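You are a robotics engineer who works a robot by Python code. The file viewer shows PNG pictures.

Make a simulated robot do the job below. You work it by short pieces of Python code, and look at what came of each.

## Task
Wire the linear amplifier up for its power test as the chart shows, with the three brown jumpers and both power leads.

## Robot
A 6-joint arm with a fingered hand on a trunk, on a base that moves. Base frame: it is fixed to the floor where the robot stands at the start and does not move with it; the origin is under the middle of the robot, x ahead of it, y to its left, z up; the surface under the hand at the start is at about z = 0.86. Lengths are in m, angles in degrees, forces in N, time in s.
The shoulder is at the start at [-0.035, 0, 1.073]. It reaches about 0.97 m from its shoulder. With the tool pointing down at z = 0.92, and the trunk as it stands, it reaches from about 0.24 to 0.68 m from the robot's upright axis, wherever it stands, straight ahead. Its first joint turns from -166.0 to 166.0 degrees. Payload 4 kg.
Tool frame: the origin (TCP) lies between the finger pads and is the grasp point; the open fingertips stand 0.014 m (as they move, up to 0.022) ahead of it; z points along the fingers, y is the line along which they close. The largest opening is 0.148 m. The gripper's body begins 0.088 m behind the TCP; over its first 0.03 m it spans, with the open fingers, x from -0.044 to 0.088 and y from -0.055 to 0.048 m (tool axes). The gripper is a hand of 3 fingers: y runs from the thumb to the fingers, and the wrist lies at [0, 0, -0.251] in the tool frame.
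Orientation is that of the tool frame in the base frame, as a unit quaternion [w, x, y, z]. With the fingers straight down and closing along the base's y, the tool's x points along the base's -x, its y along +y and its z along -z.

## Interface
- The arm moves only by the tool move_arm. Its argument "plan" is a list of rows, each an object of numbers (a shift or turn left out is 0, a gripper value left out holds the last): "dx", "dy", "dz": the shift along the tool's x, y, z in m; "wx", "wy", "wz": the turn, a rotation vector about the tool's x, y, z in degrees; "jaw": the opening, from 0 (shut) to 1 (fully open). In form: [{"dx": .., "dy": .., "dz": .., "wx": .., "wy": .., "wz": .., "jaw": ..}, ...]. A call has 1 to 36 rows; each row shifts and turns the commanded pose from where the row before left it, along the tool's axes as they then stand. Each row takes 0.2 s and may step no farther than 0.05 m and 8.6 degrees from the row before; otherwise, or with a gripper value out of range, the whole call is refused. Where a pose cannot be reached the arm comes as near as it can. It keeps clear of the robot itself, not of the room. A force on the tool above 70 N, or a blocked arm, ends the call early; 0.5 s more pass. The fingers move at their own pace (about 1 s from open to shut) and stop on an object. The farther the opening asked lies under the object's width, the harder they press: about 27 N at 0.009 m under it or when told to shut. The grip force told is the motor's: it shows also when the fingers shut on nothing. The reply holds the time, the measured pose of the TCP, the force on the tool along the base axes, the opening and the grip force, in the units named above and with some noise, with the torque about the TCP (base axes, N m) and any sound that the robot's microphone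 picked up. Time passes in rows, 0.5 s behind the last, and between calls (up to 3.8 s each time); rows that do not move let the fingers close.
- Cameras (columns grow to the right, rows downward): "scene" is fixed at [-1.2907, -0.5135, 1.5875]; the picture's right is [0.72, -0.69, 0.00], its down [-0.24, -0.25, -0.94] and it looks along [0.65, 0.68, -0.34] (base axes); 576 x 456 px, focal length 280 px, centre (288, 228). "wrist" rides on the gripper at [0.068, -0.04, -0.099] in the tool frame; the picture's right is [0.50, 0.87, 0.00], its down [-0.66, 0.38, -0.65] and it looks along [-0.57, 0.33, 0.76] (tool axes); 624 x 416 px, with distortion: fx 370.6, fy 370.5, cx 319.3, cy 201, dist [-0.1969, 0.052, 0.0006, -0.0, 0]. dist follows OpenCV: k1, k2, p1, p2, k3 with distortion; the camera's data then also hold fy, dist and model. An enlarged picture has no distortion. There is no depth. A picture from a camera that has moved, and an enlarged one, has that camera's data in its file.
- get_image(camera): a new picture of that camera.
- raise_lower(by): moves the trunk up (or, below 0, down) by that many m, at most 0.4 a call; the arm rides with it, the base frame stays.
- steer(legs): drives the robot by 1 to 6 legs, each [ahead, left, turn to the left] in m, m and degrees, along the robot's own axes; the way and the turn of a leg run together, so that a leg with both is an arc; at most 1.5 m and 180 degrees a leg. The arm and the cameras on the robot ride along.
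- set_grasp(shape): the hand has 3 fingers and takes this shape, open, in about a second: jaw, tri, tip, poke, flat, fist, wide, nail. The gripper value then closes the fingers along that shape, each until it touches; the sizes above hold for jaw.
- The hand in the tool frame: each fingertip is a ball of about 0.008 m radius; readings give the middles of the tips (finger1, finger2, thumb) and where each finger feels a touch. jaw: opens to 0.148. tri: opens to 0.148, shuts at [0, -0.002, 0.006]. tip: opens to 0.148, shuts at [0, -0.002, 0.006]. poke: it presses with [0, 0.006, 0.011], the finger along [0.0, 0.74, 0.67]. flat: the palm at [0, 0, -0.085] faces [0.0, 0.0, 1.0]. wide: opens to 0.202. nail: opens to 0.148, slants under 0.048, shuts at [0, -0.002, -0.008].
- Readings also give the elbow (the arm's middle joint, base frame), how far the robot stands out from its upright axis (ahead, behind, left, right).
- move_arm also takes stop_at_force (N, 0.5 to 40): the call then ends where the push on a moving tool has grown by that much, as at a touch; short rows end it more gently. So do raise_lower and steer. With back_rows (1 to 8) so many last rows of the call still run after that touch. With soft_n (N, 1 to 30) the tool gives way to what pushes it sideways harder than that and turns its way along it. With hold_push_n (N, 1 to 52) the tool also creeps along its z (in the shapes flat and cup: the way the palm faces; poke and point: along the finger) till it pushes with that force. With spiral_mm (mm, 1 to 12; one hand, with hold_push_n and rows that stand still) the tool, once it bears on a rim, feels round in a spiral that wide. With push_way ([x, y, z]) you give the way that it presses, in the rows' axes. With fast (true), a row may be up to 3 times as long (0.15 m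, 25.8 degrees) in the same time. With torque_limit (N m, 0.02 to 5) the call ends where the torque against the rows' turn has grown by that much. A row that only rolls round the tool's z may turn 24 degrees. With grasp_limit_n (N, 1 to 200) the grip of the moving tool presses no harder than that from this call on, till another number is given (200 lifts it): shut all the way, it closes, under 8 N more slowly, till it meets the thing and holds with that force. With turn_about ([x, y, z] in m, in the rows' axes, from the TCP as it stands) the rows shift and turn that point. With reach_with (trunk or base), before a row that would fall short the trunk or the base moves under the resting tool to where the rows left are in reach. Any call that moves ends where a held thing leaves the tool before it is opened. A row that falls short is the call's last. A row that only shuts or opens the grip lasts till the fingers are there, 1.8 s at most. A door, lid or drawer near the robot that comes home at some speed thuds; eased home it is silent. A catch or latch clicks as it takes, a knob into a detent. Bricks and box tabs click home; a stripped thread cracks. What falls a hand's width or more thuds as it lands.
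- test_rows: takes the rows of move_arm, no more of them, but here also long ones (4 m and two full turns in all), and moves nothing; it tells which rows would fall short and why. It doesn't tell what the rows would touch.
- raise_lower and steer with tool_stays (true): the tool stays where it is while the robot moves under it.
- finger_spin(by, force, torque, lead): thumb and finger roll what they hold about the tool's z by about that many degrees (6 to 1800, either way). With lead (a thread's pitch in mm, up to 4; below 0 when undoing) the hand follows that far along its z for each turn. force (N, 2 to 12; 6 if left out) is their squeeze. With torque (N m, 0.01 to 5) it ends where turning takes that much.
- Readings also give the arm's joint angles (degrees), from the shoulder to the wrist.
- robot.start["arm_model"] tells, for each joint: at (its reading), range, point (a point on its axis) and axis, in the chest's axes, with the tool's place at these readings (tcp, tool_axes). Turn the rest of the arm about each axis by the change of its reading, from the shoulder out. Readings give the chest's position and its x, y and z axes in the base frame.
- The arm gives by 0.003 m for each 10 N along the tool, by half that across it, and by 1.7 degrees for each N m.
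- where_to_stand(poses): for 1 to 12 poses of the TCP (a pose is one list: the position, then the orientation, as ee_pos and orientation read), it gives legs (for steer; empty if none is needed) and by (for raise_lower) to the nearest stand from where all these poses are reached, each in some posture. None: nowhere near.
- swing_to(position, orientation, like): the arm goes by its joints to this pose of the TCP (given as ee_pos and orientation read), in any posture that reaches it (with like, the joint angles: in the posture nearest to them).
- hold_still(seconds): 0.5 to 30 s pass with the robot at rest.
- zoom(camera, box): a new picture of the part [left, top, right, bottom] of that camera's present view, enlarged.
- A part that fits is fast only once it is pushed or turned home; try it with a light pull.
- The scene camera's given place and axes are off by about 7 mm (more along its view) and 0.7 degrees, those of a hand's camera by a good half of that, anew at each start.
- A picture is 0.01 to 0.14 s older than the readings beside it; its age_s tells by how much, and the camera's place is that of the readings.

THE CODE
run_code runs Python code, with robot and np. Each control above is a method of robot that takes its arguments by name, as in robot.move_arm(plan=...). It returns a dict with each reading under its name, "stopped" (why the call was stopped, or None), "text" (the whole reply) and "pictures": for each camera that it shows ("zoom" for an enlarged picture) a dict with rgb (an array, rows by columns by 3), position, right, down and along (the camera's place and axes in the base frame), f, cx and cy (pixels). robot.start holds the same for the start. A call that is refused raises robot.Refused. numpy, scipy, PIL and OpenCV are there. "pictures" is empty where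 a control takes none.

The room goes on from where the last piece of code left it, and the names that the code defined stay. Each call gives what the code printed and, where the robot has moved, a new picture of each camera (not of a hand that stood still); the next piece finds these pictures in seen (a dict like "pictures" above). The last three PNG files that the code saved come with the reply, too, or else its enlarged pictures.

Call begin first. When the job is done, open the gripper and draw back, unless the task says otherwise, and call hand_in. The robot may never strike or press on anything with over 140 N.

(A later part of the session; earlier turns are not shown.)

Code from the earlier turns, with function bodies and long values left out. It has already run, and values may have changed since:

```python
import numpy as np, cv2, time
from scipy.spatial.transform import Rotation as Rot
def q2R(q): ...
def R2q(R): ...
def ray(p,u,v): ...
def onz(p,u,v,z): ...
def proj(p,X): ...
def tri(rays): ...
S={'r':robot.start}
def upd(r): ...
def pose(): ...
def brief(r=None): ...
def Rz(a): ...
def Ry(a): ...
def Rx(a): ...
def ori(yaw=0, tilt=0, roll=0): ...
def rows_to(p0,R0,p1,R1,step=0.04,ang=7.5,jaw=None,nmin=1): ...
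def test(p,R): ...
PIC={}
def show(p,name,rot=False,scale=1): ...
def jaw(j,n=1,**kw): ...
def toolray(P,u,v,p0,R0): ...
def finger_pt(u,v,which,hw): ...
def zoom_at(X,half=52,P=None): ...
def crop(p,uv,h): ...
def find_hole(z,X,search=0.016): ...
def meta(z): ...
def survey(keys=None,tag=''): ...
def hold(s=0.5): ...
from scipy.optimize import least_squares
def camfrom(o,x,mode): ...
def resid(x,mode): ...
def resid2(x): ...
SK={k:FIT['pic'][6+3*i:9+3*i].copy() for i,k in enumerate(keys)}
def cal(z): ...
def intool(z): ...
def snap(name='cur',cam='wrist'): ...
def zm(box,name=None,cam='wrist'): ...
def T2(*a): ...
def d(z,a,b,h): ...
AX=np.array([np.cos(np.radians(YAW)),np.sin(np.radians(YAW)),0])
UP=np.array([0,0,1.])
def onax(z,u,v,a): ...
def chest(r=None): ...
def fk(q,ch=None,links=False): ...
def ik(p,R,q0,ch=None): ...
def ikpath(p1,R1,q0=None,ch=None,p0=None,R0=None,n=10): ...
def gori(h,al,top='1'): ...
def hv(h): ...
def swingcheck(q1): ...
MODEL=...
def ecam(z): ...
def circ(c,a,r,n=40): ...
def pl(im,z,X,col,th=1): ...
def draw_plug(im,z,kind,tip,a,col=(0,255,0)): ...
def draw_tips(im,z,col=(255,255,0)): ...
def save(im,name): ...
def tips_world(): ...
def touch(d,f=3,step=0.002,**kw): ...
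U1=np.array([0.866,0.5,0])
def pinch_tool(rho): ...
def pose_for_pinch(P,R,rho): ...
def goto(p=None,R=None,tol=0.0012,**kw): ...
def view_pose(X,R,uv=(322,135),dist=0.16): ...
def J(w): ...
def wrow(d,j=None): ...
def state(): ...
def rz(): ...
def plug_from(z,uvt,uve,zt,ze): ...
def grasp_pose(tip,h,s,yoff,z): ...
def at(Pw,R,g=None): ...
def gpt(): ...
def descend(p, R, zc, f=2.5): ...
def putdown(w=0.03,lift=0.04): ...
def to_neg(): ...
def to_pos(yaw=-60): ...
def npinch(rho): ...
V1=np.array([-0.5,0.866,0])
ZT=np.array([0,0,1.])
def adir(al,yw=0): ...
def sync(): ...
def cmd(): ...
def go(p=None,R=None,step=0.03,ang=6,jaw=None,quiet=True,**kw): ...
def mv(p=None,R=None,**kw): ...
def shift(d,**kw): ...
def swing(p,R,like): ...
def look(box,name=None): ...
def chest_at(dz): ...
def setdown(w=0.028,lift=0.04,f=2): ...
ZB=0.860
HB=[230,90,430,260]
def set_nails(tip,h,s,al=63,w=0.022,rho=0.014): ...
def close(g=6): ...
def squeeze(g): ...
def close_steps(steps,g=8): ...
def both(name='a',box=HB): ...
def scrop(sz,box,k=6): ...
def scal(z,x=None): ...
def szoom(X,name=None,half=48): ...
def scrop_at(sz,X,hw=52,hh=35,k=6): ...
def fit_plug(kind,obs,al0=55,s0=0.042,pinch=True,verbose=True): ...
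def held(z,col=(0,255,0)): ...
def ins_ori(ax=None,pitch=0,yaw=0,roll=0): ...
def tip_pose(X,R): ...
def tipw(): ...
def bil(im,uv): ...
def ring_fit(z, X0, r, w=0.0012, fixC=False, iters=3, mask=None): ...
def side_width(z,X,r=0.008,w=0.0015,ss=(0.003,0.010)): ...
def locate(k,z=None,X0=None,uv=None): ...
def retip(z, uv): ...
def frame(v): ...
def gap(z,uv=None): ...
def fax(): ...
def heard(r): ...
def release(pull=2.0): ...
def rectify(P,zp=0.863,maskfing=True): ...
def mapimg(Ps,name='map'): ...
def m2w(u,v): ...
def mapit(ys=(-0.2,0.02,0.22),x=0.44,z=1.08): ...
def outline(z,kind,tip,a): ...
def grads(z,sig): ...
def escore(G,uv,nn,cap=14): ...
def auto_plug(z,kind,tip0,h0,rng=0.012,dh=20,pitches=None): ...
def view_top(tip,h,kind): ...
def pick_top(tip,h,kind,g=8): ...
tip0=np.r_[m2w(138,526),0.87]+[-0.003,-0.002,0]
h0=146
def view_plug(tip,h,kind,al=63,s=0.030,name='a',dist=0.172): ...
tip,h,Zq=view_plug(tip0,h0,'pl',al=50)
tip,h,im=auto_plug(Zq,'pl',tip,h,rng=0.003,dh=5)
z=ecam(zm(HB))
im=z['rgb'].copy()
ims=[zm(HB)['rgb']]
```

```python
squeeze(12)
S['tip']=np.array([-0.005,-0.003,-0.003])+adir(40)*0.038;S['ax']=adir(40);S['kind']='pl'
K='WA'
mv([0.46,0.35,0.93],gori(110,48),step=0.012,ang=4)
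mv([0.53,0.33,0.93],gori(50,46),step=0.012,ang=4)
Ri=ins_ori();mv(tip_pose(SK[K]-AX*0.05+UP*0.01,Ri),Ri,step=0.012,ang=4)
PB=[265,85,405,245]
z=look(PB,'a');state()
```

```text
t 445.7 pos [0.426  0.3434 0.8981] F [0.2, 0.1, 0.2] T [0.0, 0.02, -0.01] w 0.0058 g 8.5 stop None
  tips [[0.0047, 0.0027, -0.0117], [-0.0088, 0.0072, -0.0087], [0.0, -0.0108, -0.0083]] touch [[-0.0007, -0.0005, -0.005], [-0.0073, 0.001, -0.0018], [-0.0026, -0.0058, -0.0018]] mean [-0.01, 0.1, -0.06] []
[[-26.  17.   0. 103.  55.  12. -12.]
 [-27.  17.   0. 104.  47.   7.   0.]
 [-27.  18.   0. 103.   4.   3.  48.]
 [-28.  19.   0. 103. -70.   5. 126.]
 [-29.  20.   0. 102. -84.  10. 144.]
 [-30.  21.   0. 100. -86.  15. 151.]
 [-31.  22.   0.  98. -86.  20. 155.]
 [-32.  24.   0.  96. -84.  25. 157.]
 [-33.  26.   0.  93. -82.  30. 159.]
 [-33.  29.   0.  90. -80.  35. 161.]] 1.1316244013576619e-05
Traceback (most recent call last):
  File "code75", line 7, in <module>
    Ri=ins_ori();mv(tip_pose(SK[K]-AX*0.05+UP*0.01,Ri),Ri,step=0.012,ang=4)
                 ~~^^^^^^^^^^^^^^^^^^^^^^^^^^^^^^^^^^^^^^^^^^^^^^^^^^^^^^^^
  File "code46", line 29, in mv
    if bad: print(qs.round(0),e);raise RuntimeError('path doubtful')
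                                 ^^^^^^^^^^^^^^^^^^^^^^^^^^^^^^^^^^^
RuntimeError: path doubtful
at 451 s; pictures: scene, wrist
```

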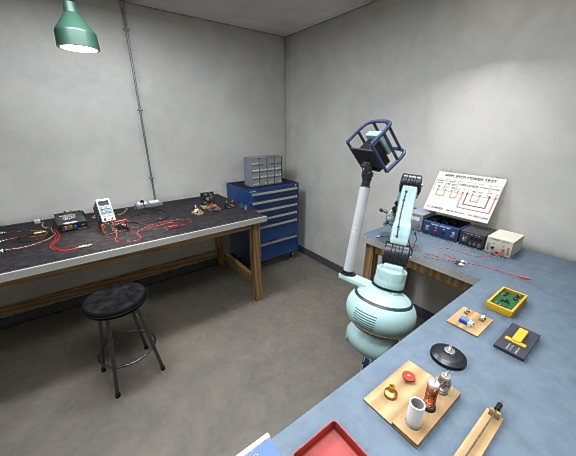

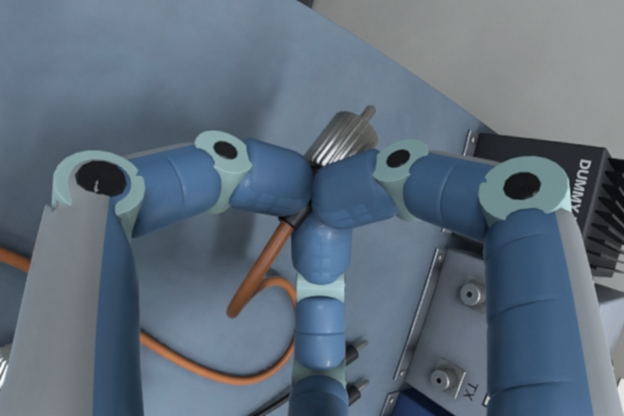

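```python
r=upd(robot.raise_lower(by=-0.07,tool_stays=True));hold();sync();print(r['chest position'],r['stopped'],r['joint angles'],r['trunk travel left (down, up)'])
mv([0.58,0.30,0.925],gori(22,52),step=0.012,ang=4)
Ri=ins_ori();mv(tip_pose(SK[K]-AX*0.045+UP*0.005,Ri),Ri,step=0.012,ang=4)
PB=[265,85,405,245]
z=look(PB,'a');state();print(S['r']['joint angles'])
```

```text
[-0.0555, -0.0005, 0.9219] None [-26.9, 8.7, 0.0, 99.8, 33.1, 22.5, 7.1] [-0.068, 0.249]
t 458.3 pos [0.6335 0.2668 0.907 ] F [-0.3, 0.3, 0.0] T [-0.02, 0.04, -0.03] w 0.0069 g 8.9 stop None
  tips [[0.006, 0.0042, -0.0122], [-0.0087, 0.0074, -0.0077], [-0.0005, -0.0113, -0.0093]] touch [[0.0018, -0.0001, -0.0049], [-0.0064, 0.0011, -0.0027], [-0.0032, -0.0067, -0.0036]] mean [0.01, 0.41, -0.24] []
[-34.6, 21.6, 0.0, 87.1, -69.6, 38.4, 148.1]
at 458 s; pictures: scene, wrist, a.png
```

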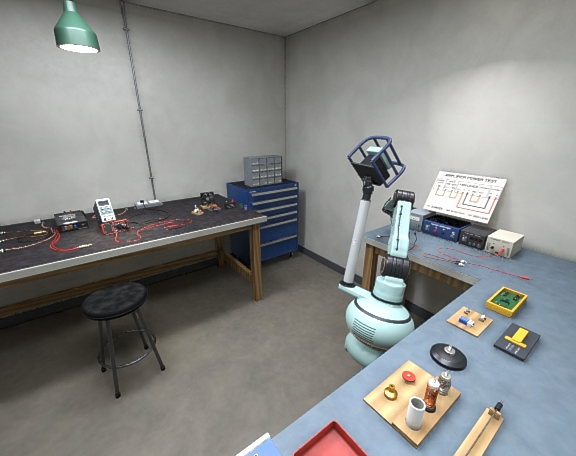

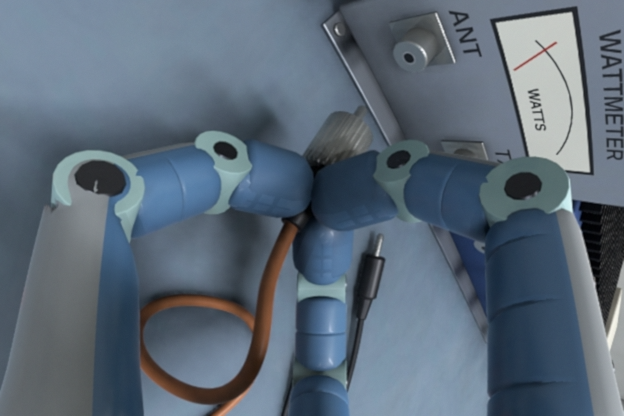

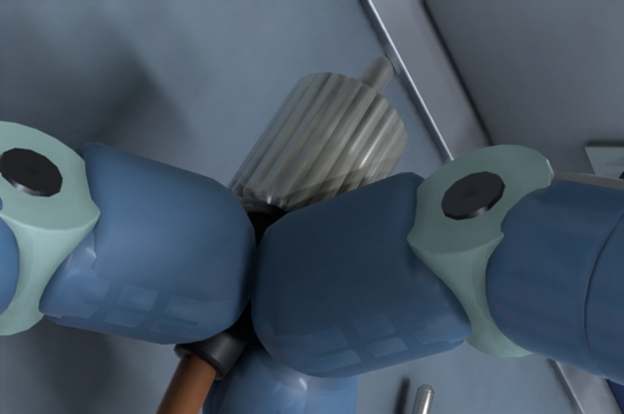

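```python
def finger_mask(z):
    p0,R0=pose();m=np.zeros(z['rgb'].shape[:2],np.uint8);tp=np.array(S['r']['fingertips'])
    for i in (0,2):
        t=tp[i];e=np.r_[t[:2],0];e/=np.linalg.norm(e)
        for a_,r_ in [(0.002,0.0098),(0.008,0.0108),(0.016,0.0112),(0.023,0.0135),(0.034,0.012)]:
            c=p0+R0@(t+e*a_-ZT*a_*0.47);uv=proj(z,c)[0];cv2.circle(m,(int(uv[0]),int(uv[1])),int(z['f']*r_/((c-z['position'])@z['along'])),1,-1)
    return m
def refine_held(z,tipuv=None,enduv=None,name='a',al0=None,show=True,sy=8):
    kind=S['kind'];p0,R0=pose();M=MODEL[kind];tc=S['r'].get('touch');tp=np.array(S['r']['fingertips'])
    mid=(np.array(tc[1])+np.array(tc[2]))/2 if tc and tc[1] and tc[2] else np.array([-0.005,-0.003,-0.003])
    lat=0.4*(mid@V1)+0.3*((tp[1]+tp[2])@V1)
    a=S['ax'];x=np.r_[S['tip'],np.degrees(np.arctan2(a@U1,a[2])),np.degrees(np.arcsin(a@V1))]
    un=lambda x:(p0+R0@x[:3],R0@adir(x[3],x[4]))
    def prior(x):
        at_=adir(x[3],x[4]);c=x[:3]+at_*((mid-x[:3])@at_);out=[(c@V1-lat)/0.0007,((c-mid)@np.cross(V1,at_))/0.002,x[4]/sy]
        tip,a=un(x)
        if tipuv is not None: out+=list((proj(z,tip)[0]-tipuv)/2.5)
        if enduv is not None: out+=list((proj(z,tip-a*M[5][0])[0]-enduv)/4)
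        return out
    sc=[.001]*3+[1,1]
    if tipuv is not None: x0=x.copy();x=least_squares(lambda x:np.r_[prior(x),(x-x0)/sc/10],x,x_scale=sc).x
    G=grads(z,1.2);mask=finger_mask(z)
    for w in (10,6,4):
        uv,nn=outline(z,kind,*un(x));ok=(bil(mask.astype(np.float32),uv[None])[0]<0.1)&(uv[:,0]>3)&(uv[:,1]>3)&(uv[:,1]<z['rgb'].shape[0]-3)
        ds=np.arange(-w,w+.1,0.5);q=uv[:,None]+nn[:,None]*ds[None,:,None]
        g=np.linalg.norm(bil(G[0],q)*nn[:,None,:1]+bil(G[1],q)*nn[:,None,1:],axis=-1)
        # the outermost clear edge, so that the knurl's stripes do not count
        ctr=proj(z,np.array([un(x)[0]-un(x)[1]*s_ for s_ in np.linspace(0.002,0.05,25)]));cc=ctr[np.linalg.norm(uv[:,None]-ctr[None],axis=-1).argmin(1)]
        j=(np.minimum(g,8)*np.exp(-0.5*(ds/w/0.9)**2)+0.02*g).argmax(1);tgt=q[np.arange(len(uv)),j];ok&=g.max(1)>2.5
        def f(x):
            u2,_=outline(z,kind,*un(x))
            if len(u2)!=len(uv): return np.full(ok.sum()+len(prior(x)),10.)
            return np.r_[(((u2-tgt)*nn).sum(1))[ok]/2.0,prior(x)]
        s=least_squares(f,x,x_scale=sc,loss='soft_l1');x=s.x
    sd=np.sqrt(np.diag(np.linalg.inv(s.jac.T@s.jac)))
    S['tip']=x[:3].copy();S['ax']=adir(x[3],x[4])
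    print('tip',x[:3],'al,yaw',x[3:].round(1),'s',round((x[:3]-mid)@S['ax'],4),'sd',sd.round(4),'n',ok.sum(),'priors',np.round(prior(x),1))
    im=held(z)
    for t in tgt[ok]: cv2.circle(im,(int(round(t[0])),int(round(t[1]))),1,(255,0,255),-1)
    if show: save(im,name)
    return im
refine_held(z,(386,58),(197,358));print()
```

```text
tip [0.0176 0.0098 0.0315] al,yaw [35.  -2.3] s 0.0431 sd [0.0003 0.0003 0.0007 0.7858 0.6143] n 39 priors [ 1.5  0.6 -0.3 -0.4  2.3 -0.4  0.3]
at 458 s; pictures: a.png
```

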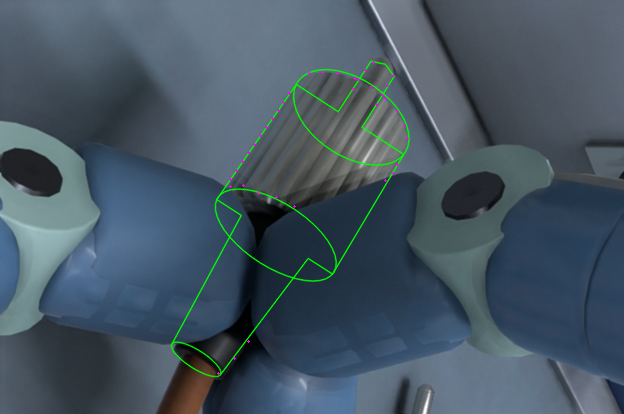

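```python
def approach(k,d=0.016):
    Ri=ins_ori();X0=SK[k]+S.get('soff',np.array([-0.002,-0.001,-0.002]))
    mv(tip_pose(X0-AX*d,Ri),Ri,step=0.008,ang=3,stop_at_force=4);hold();sync()
    XH,zz=locate(k,X0=X0)
    if XH is not None: S['XH']=XH
    save(zz['rgb'],'b');print(S['r']['joint angles']);return XH
XH=approach(K)
go(tip_pose(XH-AX*0.005,ins_ori()),ins_ori(),step=0.004,stop_at_force=3)
TB=[315,60,419,150]
z=look(TB);state();save(held(z),'a')
```

```text
WA by z [0.7095 0.2543 0.9005] by width [0.7081 0.2554 0.9017] [0.0081 0.0082]
[-34.2, 24.6, 0.0, 86.1, -80.8, 39.3, 159.0]
t 461.8 pos [0.6669 0.2609 0.9039] F [0.4, 0.2, 0.3] T [0.05, 0.0, -0.01] w 0.0069 g 8.0 stop None
  tips [[0.006, 0.0042, -0.0122], [-0.0087, 0.0074, -0.0077], [-0.0005, -0.0113, -0.0093]] touch [[0.0006, -0.0004, -0.005], [-0.0073, 0.0002, -0.0033], [-0.0033, -0.0057, -0.0036]] mean [-0.02, 0.03, -0.1] []
at 462 s; pictures: scene, wrist, b.png, a.png
```

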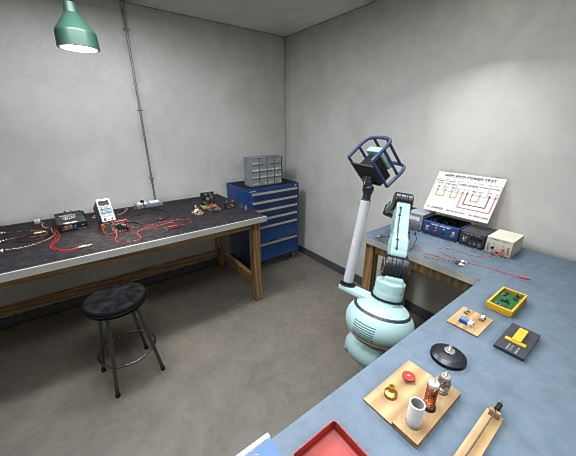

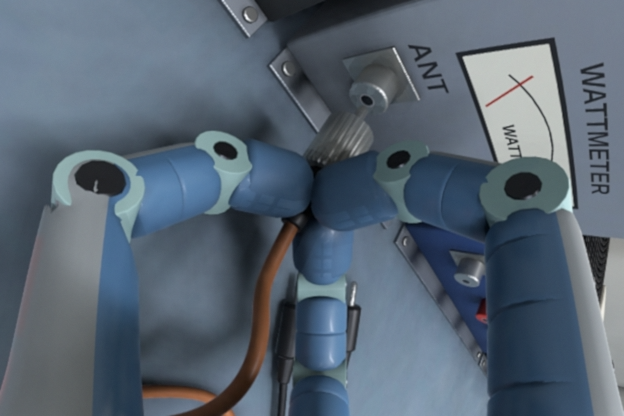

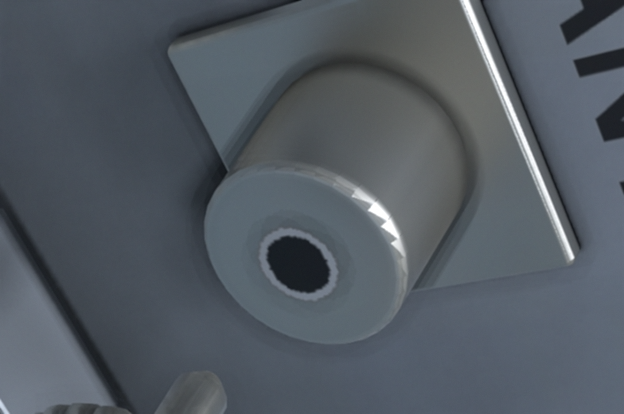

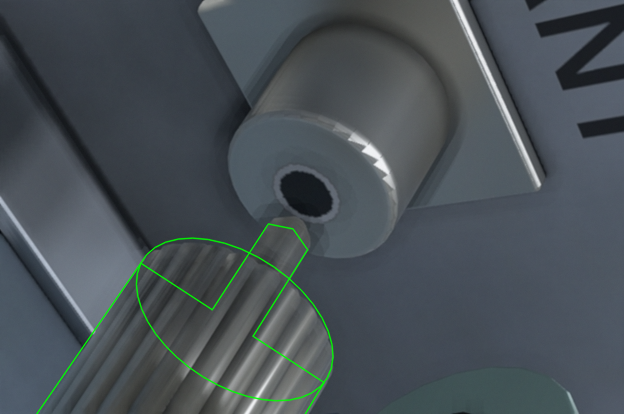

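```python
def aim(z,tipuv,k):
    if tipuv is not None: retip(z,tipuv)
    XH,_=locate(k,z,S['XH'])
    if XH is None: XH=S['XH']
    S['XH']=XH;print('hole - tip',frame(XH-tipw()))
    d=XH-tipw();shift(d-AX*(d@AX),step=0.001,stop_at_force=3)
    r=touch(AX*(d@AX+0.004),2.5,step=0.001);hold(0.8);state();print('tip - hole',frame(tipw()-XH))
aim(z,(296,222),K)
z=ecam(zm(TB,'a'))
```

```text
tip moved [ 0.2 -0.5 -0.5] mm (along, side, up)
WA by z [0.7095 0.2534 0.9005] by width [0.7082 0.2546 0.9018] [0.0081 0.0082]
hole - tip [ 5.4 -0.8 -1.9]
  stop: stopped in row 9: the force on the tool changed by as much as was aske [0.6746 0.2604 0.9003] [-0.2, 0.2, 0.1]
t 465.9 pos [0.6745 0.2605 0.9004] F [0.0, 0.4, -0.1] T [0.03, 0.01, 0.01] w 0.0058 g 8.3 stop None
  tips [[0.0046, 0.0027, -0.0113], [-0.0087, 0.0074, -0.0077], [0.0004, -0.0111, -0.0077]] touch [[0.0006, 0.0006, -0.0055], [-0.0069, 0.0013, -0.0021], [-0.0033, -0.0055, -0.0042]] mean [-0.81, -0.18, -0.38] []
tip - hole [2.3 0.  0. ]
at 466 s; pictures: scene, wrist, a.png
```

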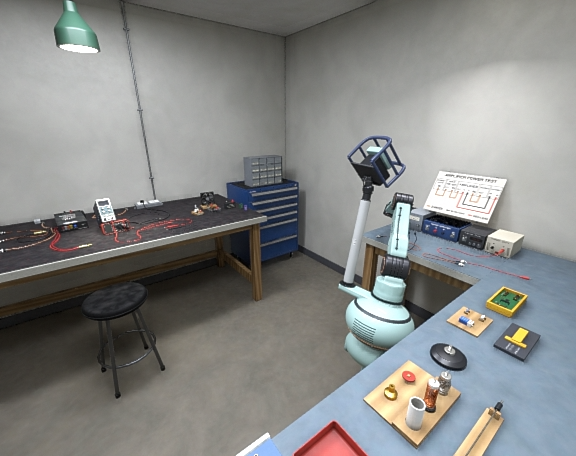

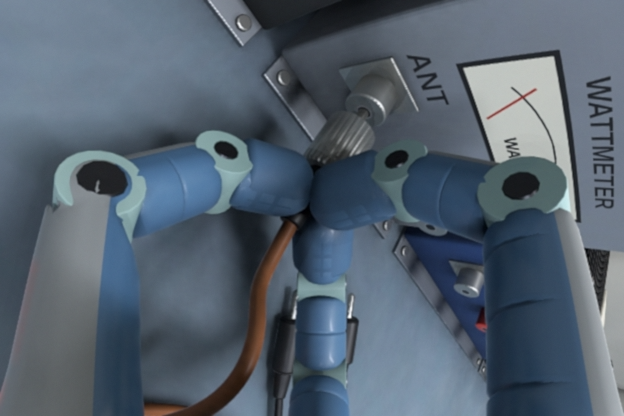

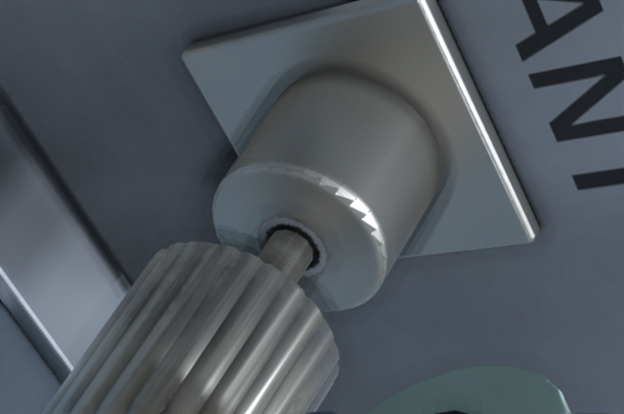

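```python
def push_home(maxd=0.024,fmax=19,g=16):
    snapped=False;ims=[];first=True
    for i in range(10):
        kw=dict(grasp_limit_n=g) if first else {};first=False
        r=touch(AX*0.003,10,step=0.001,**kw);hh=heard(r);r2=hold(0.6);hh+=heard(r2)
        F=np.array(S['r']['mean force']);dep=(tipw()-S['XH'])@AX
        print('  depth',round(dep*1000,1),'F',frame(F/1000),'w',S['r']['width'],S['r']['grip_force'],hh)
        snapped|=any('snap' in x for x in hh)
        if -F@AX>fmax or dep>maxd or (snapped and -F@AX>13): break
    save(zm([290,70,419,190])['rgb'],'a');state();return snapped
sn=push_home(0.020);print(sn)
```

```text
depth 5.3 F [-3.5  0.2 -0.9] w 0.0059 16.4 []
  depth 8.3 F [-5.8 -0.2 -0.9] w 0.006 16.1 []
  depth 11.3 F [-10.8   0.7  -1.2] w 0.0063 16.1 []
  depth 14.3 F [-12.2   0.3  -0.6] w 0.0069 16.2 []
  depth 17.3 F [-10.7   1.   -0. ] w 0.0069 16.1 ['heard: snap']
  off by [-0.0072  0.003   0.0008] 0.15
  depth 20.3 F [-15.4  -0.3  -0.2] w 0.0076 16.3 []
t 475.4 pos [0.685  0.26   0.9029] F [-14.5, 2.7, -1.0] T [0.0, 0.08, 0.01] w 0.0076 g 16.3 stop None
  tips [[0.0047, 0.0031, -0.0132], [-0.0101, 0.0063, -0.0084], [-0.0004, -0.0105, -0.0092]] touch [[-0.0014, -0.0009, -0.0057], [-0.007, 0.0003, -0.003], [-0.0027, -0.007, -0.003]] mean [-15.28, 1.64, -0.17] []
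True
at 475 s; pictures: scene, wrist, a.png
```

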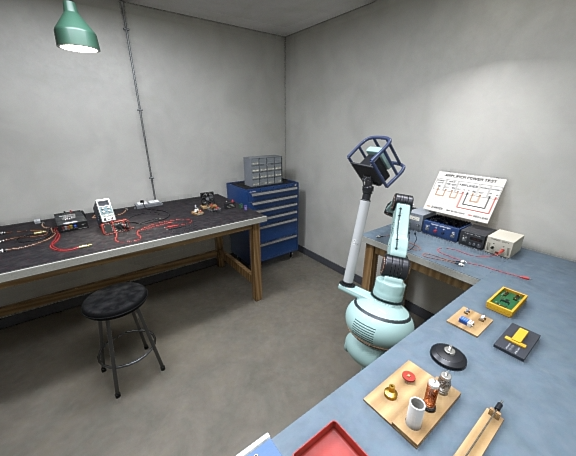

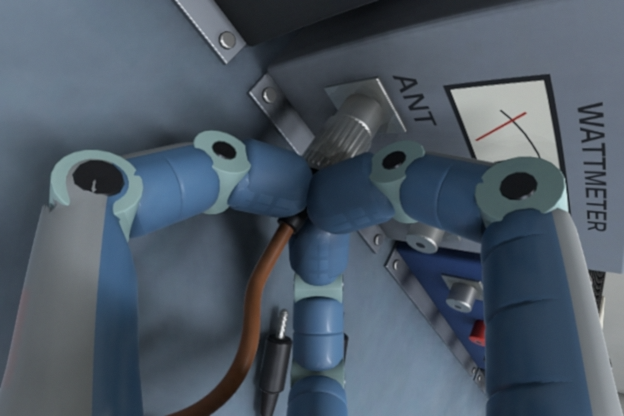

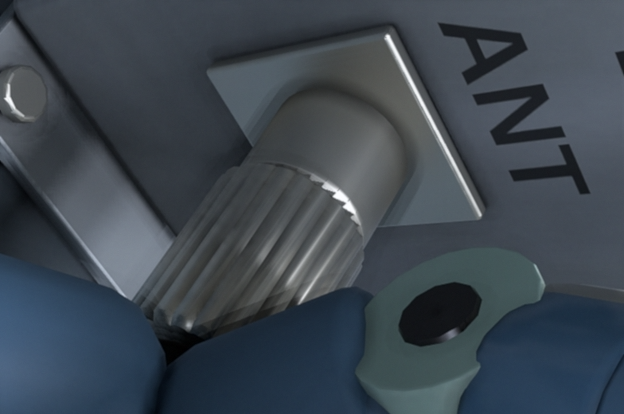

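```python
def check_seat(name='a',im1=None):
    z=ecam(snap());u,v=proj(z,S['XH']-AX*0.010)[0];im=zm([u-75,v-50,u+75,v+50])['rgb']
    save(im if im1 is None else np.hstack([im1,im]),name)
def release(pull=3.0,w1=0.017):
    for i in range(9):
        f=fax()
        if f>pull-0.7: break
        r=shift(-AX*float(np.clip((pull-f)/3000,0.0008,0.003)),step=0.001);hold(0.6);print('  pull',round(fax(),1),heard(r),end=';')
    im1=zm([290,70,419,190])['rgb']
    shift(AX*0.001);jaw(J(w1),2,grasp_limit_n=200);hold(0.5)
    shift(-AX*0.008+UP*0.001,step=0.003,stop_at_force=4);jaw(J(0.028),2);shift(-AX*0.012+UP*0.03,step=0.006,stop_at_force=4)
    hold();state();check_seat('a',im1)
release()
```

```text
pull -10.1 [];  pull -4.6 [];  pull 0.5 [];  pull 0.1 [];  pull 1.6 [];  pull 2.3 [];  pull 4.2 [];t 490.6 pos [0.6598 0.2617 0.9327] F [0.9, 0.1, 0.1] T [-0.02, 0.0, 0.01] w 0.0277 g 0.0 stop None
  tips [[0.0185, 0.0114, -0.0075], [-0.0184, 0.0112, -0.0085], [-0.0001, -0.0225, -0.0088]] touch None mean [0.1, 0.26, -0.27] []
at 491 s; pictures: scene, wrist, a.png
```

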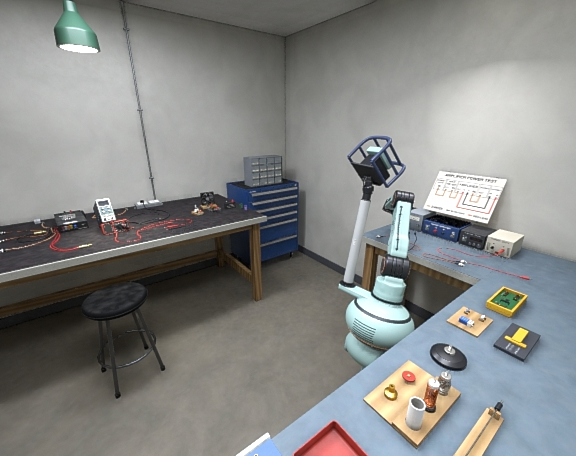

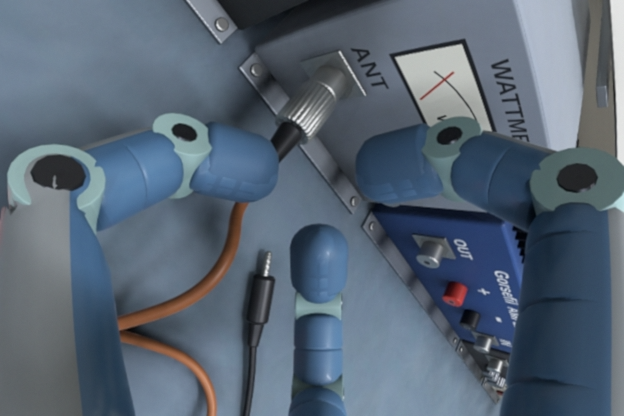

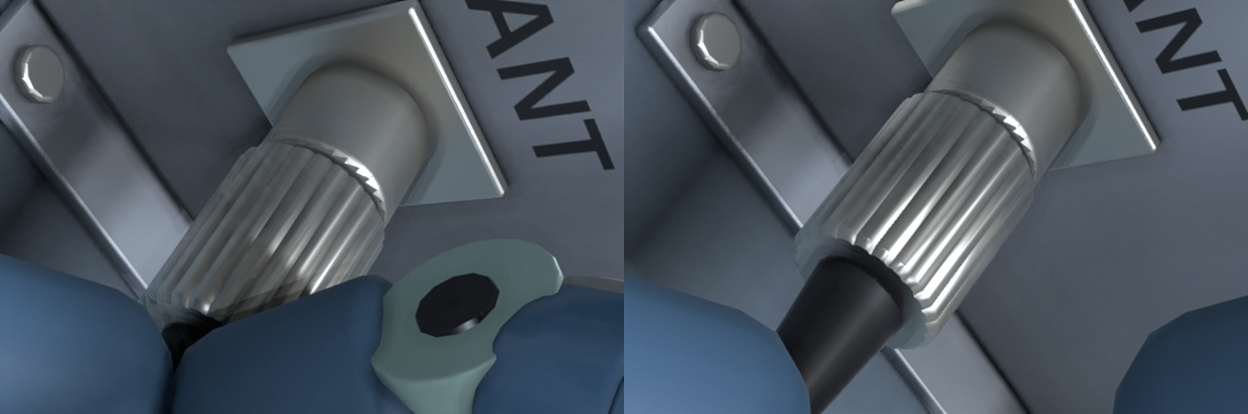

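```python
def mapit(ys=(-0.2,0.02,0.22),x=0.40,z=1.05,R=None):
    p0,R0=cmd()
    if p0[2]<0.98:
        mv([min(p0[0],0.60),p0[1],0.99])
    upd(robot.set_grasp(shape='jaw'));Ps=[]
    if abs(p0[1]-ys[-1])<abs(p0[1]-ys[0]): ys=ys[::-1]
    if S['r']['joint angles'][6]>100: mv([0.52,ys[0],1.01],gori(15,70))
    for y in ys:
        mv([x,y,z],ori(-38,-12));hold();Ps.append(ecam(snap()))
    S['maps']=Ps;mapimg(Ps);upd(robot.set_grasp(shape='nail'));jaw(J(0.036));hold();sync()
mapit(ys=(0.22,));print(S['r']['joint angles'])
```

```text
[-27.3, 7.2, 0.0, 70.4, 4.9, 95.9, -24.7]
at 503 s; pictures: scene, wrist, map.png
```

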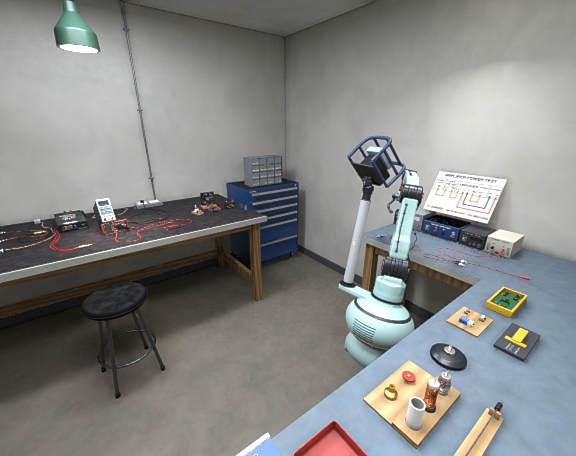

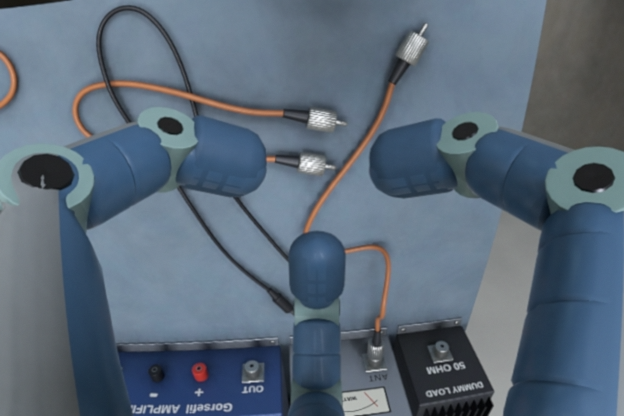

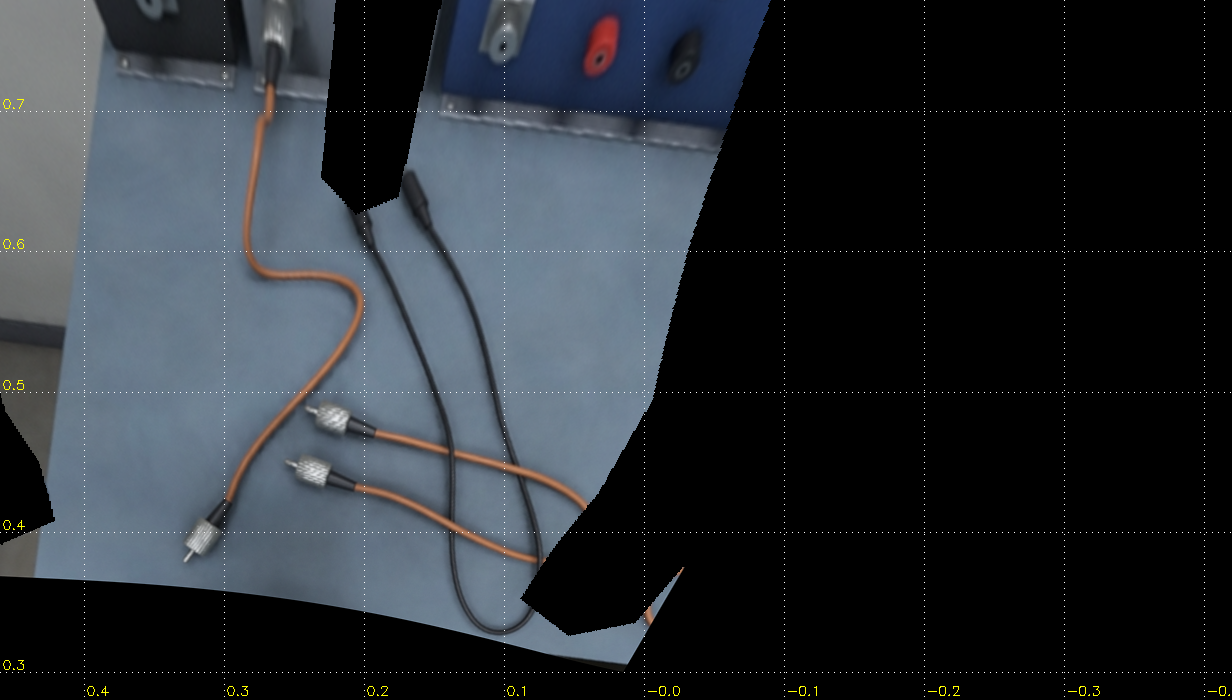

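```python
tip0=np.r_[m2w(184,562),0.87]+[-0.002,-0.001,0];h0=149
qs,e=ikpath(np.array([0.44,0.28,0.95]),gori(h0,50));print(qs[-1].round(0),e)
r=upd(robot.raise_lower(by=0.05,tool_stays=True));hold();sync();print(r['chest position'],r['stopped'])
tip,h,Zq=view_plug(tip0,h0,'pl',al=50)
```

```text
[-20.  32.   0.  55.  27. 106. -66.] 1.258732856430041e-05
[-0.0646, -0.0005, 0.973] None
[-20.0, 36.1, 0.0, 63.5, 26.5, 95.7, -72.2]
plug [0.3751 0.3263 0.8692] head 147.2 pitch 0 score 0.47
at 509 s; pictures: scene, wrist, a.png
```

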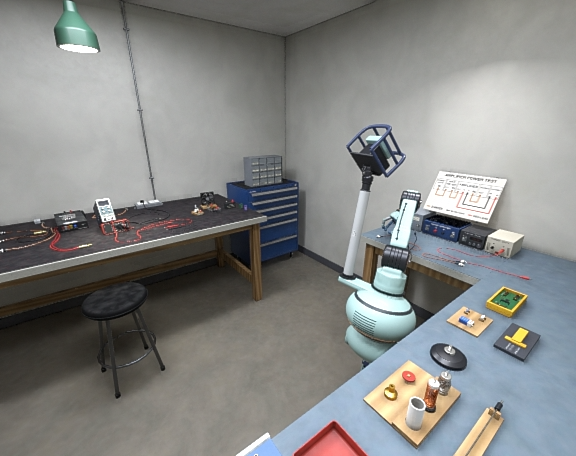

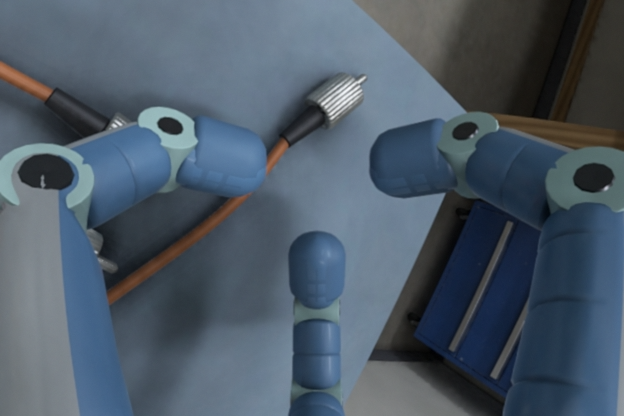

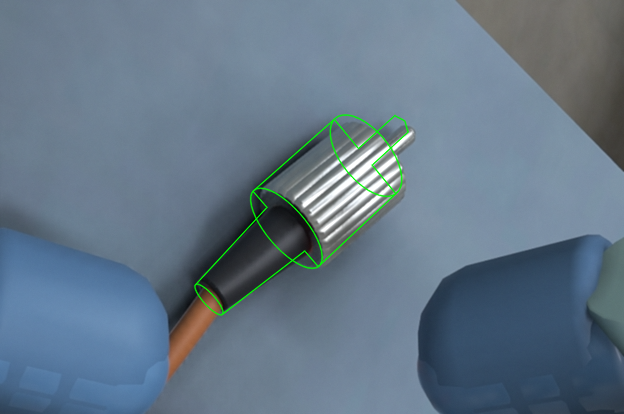

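```python
Pm_=S['maps'][0]
t3,e1=T2(Zq,(413,130),Pm_,(426,24));e3,e2=T2(Zq,(209,299),Pm_,(391,84));print(t3,e1,e3,e2,np.linalg.norm(t3-e3))
pit=np.degrees(np.arcsin((t3-e3)[2]/np.linalg.norm(t3-e3)));print(pit)
def pl_manual(z,uvt,uve,pit):
    s=np.sin(np.radians(pit));zt=ZB+0.009+0.0335*s
    return plug_from(z,uvt,uve,zt,zt-0.0535*s)
for p_ in (0,5,10): tip,h=pl_manual(Zq,(413,130),(209,299),p_)
```

```text
[0.3779 0.324  0.8754] [0.0002 0.0002] [0.4201 0.2937 0.8754] [0.0002 0.0002] 0.05190843526360784
0.05421532683926922
tip [0.3758 0.3292 0.869 ] end [0.42   0.2975 0.869 ] len 0.0544 head 144.3
tip [0.3768 0.3269 0.8719] end [0.42   0.2985 0.8673] len 0.0519 head 146.6
tip [0.3778 0.3246 0.8748] end [0.4199 0.2995 0.8655] len 0.0499 head 149.2
at 509 s; pictures: none, as the robot has not moved
```

```python
tip,h=pl_manual(Zq,(413,130),(209,299),0)
def state():
    r=S['r'];tc=r.get('touch') or [None]*3
    print('  pos',np.array(r['ee_pos']),'F',r.get('mean force') or r['contact_force'],'w',r['width'],'g',r['grip_force'],'touch',[None if t is None else [round(x*1000) for x in t] for t in tc],heard(r) or '')
def set_nails(tip,h,s,al=63,w=0.022,rho=0.014):
    Rt=gori(h,al);P=np.array(tip)-hv(h)*s;P[2]=ZB+0.0095
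    p=P-Rt@npinch(rho);jaw(J(w));hold()
    mv(p+UP*0.022,Rt);go(p+UP*0.005,step=0.006,stop_at_force=5)
    touch([0,0,-0.012],2.5,step=0.001);hold();state();print('  tips z',tips_world()[:,2])
def pick_slant(tip,h,kind):
    if kind=='pl': set_nails(tip,h,0.042,al=50,w=0.026,rho=0.012)
    else: set_nails(tip,h,0.046)
    ims=[zm(HB)['rgb']]
    if tips_world()[1:,2].max()>ZB+(0.0145 if kind=='pl' else 0.0125): print('nails high');save(ims[0],'a');return False
    close_steps([(0.019,0.0012),(0.012,0.001),(0,0.0006)] if kind=='pl' else [(0.016,0.0012),(0.010,0.001),(0,0.0008)],g=8)
    shift([0,0,0.03],step=0.004);hold();state();ims.append(zm(HB)['rgb']);save(np.hstack(ims),'a')
    al=38 if kind=='pl' else 48
    S['tip']=np.array([-0.005,-0.003,-0.003])+adir(al)*0.043;S['ax']=adir(al);S['kind']=kind
    tc=S['r'].get('touch');return bool(tc and all(tc) and S['r']['width']>0.002)
ok=pick_slant(tip,h,'pl');print(ok)
```

```text
tip [0.3758 0.3292 0.869 ] end [0.42   0.2975 0.869 ] len 0.0544 head 144.3
  stop: stopped in row 3: the force on the tool changed by as much as was aske [0.4039 0.3103 0.8716] [0.7, 0.7, 2.2]
  pos [0.4039 0.3102 0.8716] F [0.28, 0.34, 1.64] w 0.0259 g 0.0 touch [None, None, [-4, -45, -7]] 
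  tips z [0.8912 0.8707 0.8721]
  pos [0.403  0.311  0.8705] F [0.02, -0.22, -0.15] w 0.0172 g 0.0 touch [None, None, None] 
  pos [0.4031 0.3107 0.8706] F [-0.15, -0.29, 2.41] w 0.0141 g 6.7 touch [[7, 3, -3], [-9, 0, -3], [-2, -8, -2]] 
  pos [0.4028 0.3109 0.8704] F [0.31, -0.67, 4.98] w 0.0137 g 8.4 touch [[6, 3, -4], [-10, 0, -2], [-4, -8, -2]] 
  pos [0.4023 0.3115 0.9007] F [0.02, 0.17, -0.31] w 0.0112 g 3.6 touch [[5, 2, -3], [-10, 0, -4], [-5, -7, -3]] 
True
at 519 s; pictures: scene, wrist, a.png
```

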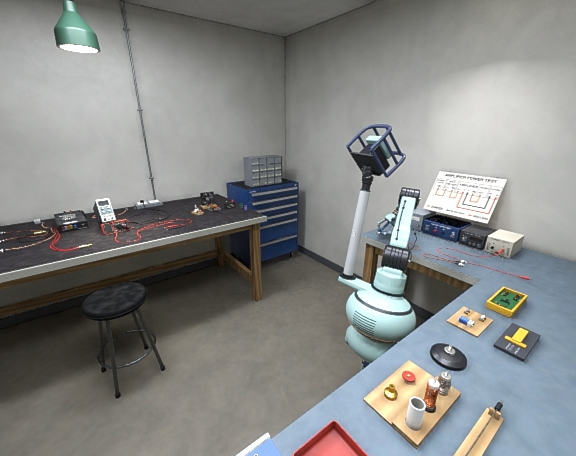

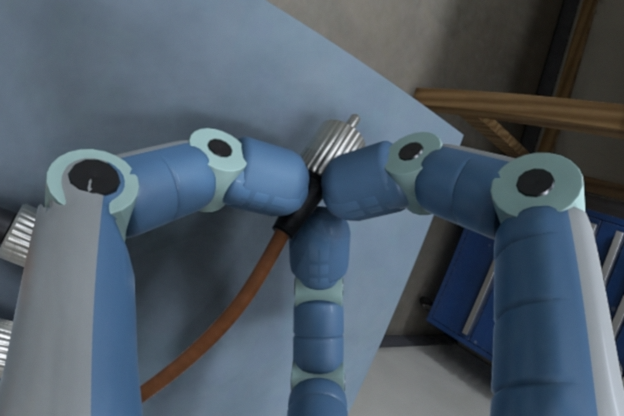

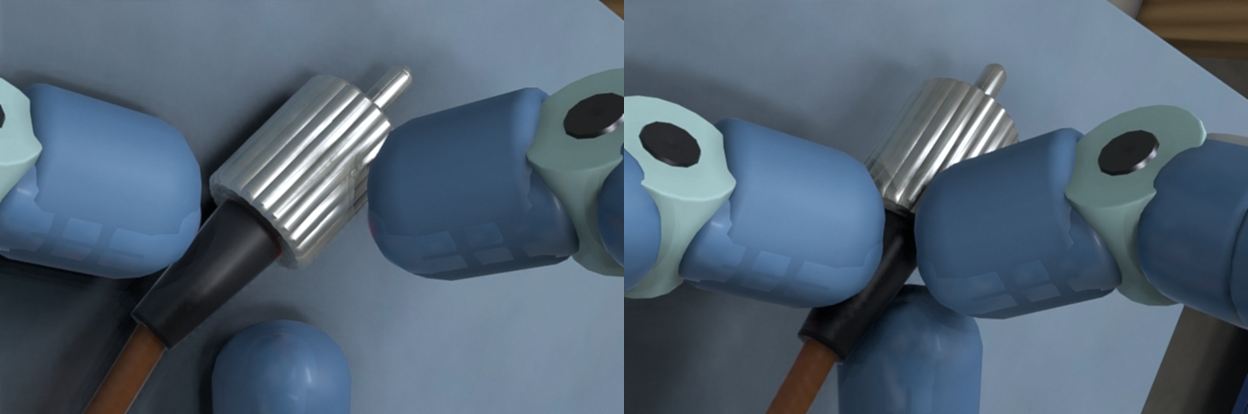

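```python
squeeze(14);K='DL'
mv([0.45,0.35,0.92],gori(110,48),step=0.012,ang=4)
r=upd(robot.raise_lower(by=-0.05,tool_stays=True));hold();sync()
mv([0.53,0.36,0.92],gori(60,50),step=0.012,ang=4)
mv([0.60,0.35,0.92],gori(25,52),step=0.012,ang=4)
Ri=ins_ori();mv(tip_pose(SK[K]-AX*0.04+UP*0.003,Ri),Ri,step=0.012,ang=4)
z=look(PB,'a');state();print(S['r']['joint angles'])
```

```text
pos [0.4023 0.3115 0.9007] F [0.07, 0.08, -0.32] w 0.0082 g 9.3 touch [[0, 1, -7], [-8, 1, -3], [-4, -7, -3]] 
  pos [0.641  0.3486 0.9081] F [-0.05, 0.1, -0.24] w 0.0086 g 9.4 touch [[2, 1, -4], [-7, 0, -4], [-4, -7, -5]] 
[-41.4, 30.2, 0.0, 74.8, -70.0, 45.7, 148.7]
at 534 s; pictures: scene, wrist, a.png
```

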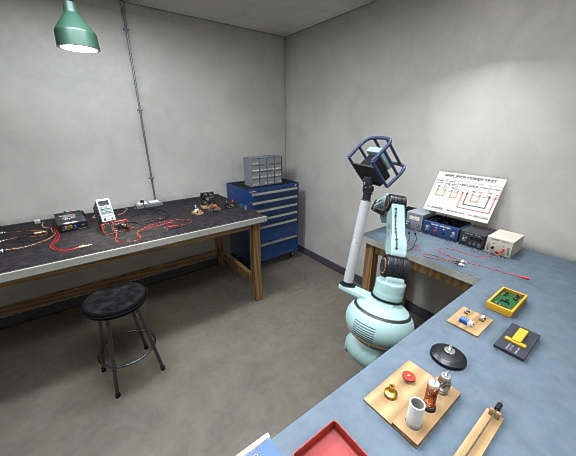

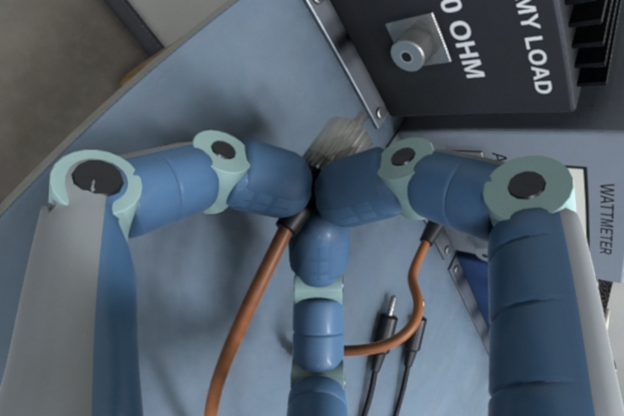

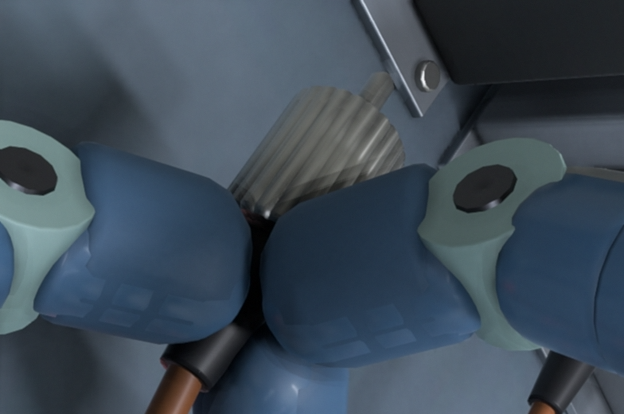

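```python
im=refine_held(z,(386,75),(184,368),name='c')
def near(k):
    XH=approach(k)
    go(tip_pose(XH-AX*0.005,ins_ori()),ins_ori(),step=0.004,stop_at_force=3)
    u,v=proj(intool(PIC['cur']),S['tip'])[0];S['TB']=[u-50,v-52,u+54,v+38]
    z=look(S['TB']);state();im=z['rgb'].copy();uv=proj(z,tipw())[0];cv2.drawMarker(im,(int(uv[0]),int(uv[1])),(0,255,0),cv2.MARKER_CROSS,10,1);save(im,'a');print('model tip px',uv.round(0));return z
z=near(K)
```

```text
tip [0.0161 0.0104 0.0296] al,yaw [34.9 -0.1] s 0.0428 sd [0.0004 0.0003 0.0008 0.879  0.6922] n 35 priors [ 1.3  0.5 -0.  -1.1  2.1  0.   0.4]
DL by z [0.7199 0.3338 0.9005] by width [0.719  0.3346 0.9013] [0.008  0.0082]
[-39.4, 32.9, 0.0, 72.1, -73.6, 43.7, 150.9]
  pos [0.6801 0.3386 0.9016] F [-0.21, -0.1, -0.31] w 0.0085 g 10.3 touch [[2, 0, -4], [-7, 0, -5], [-3, -6, -5]] 
model tip px [299. 247.]
at 538 s; pictures: scene, wrist, c.png, b.png, a.png
```

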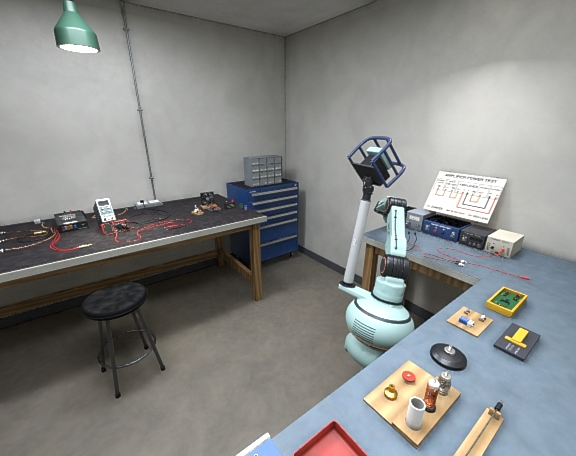

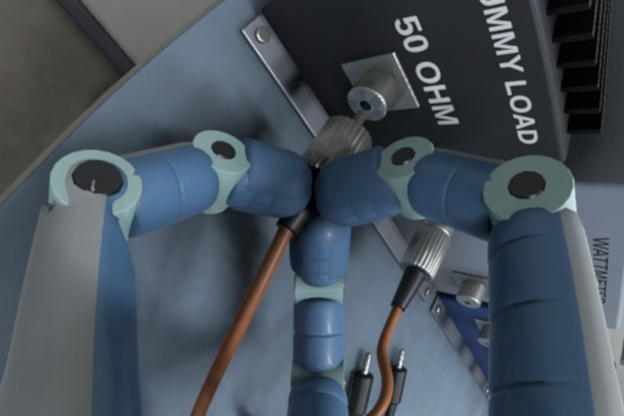

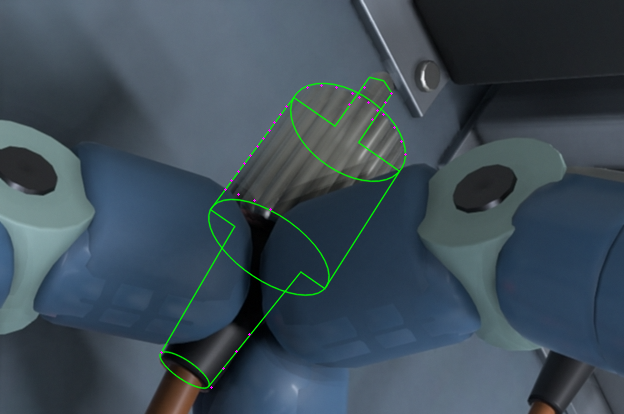

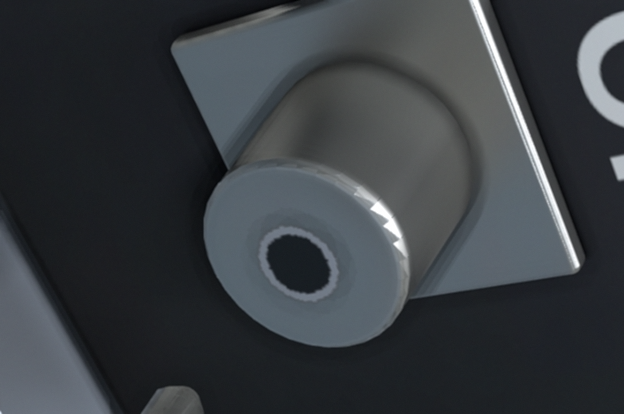

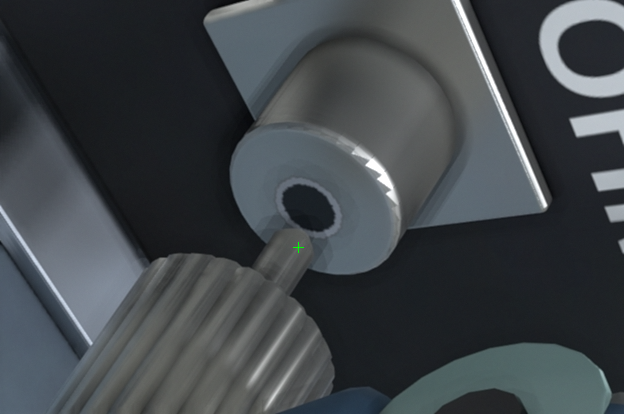

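```python
aim(z,(300,236),K)
z=ecam(zm(S['TB'],'a'))
```

```text
tip moved [ 0.3 -0.9 -0.5] mm (along, side, up)
DL by z [0.7182 0.3341 0.9005] by width [0.7187 0.3337 0.9   ] [0.0079 0.0081]
hole - tip [ 3.6  0.6 -0.6]
  stop: stopped in row 8: the force on the tool changed by as much as was aske [0.6864 0.3399 0.9029] [-0.5, -0.5, -0.5]
  pos [0.6862 0.34   0.9031] F [-0.49, 0.11, -0.29] w 0.0086 g 9.6 touch [[0, 2, -5], [-6, 0, -4], [-3, -7, -6]] 
tip - hole [ 2.5 -0.   0. ]
at 541 s; pictures: scene, wrist, a.png
```

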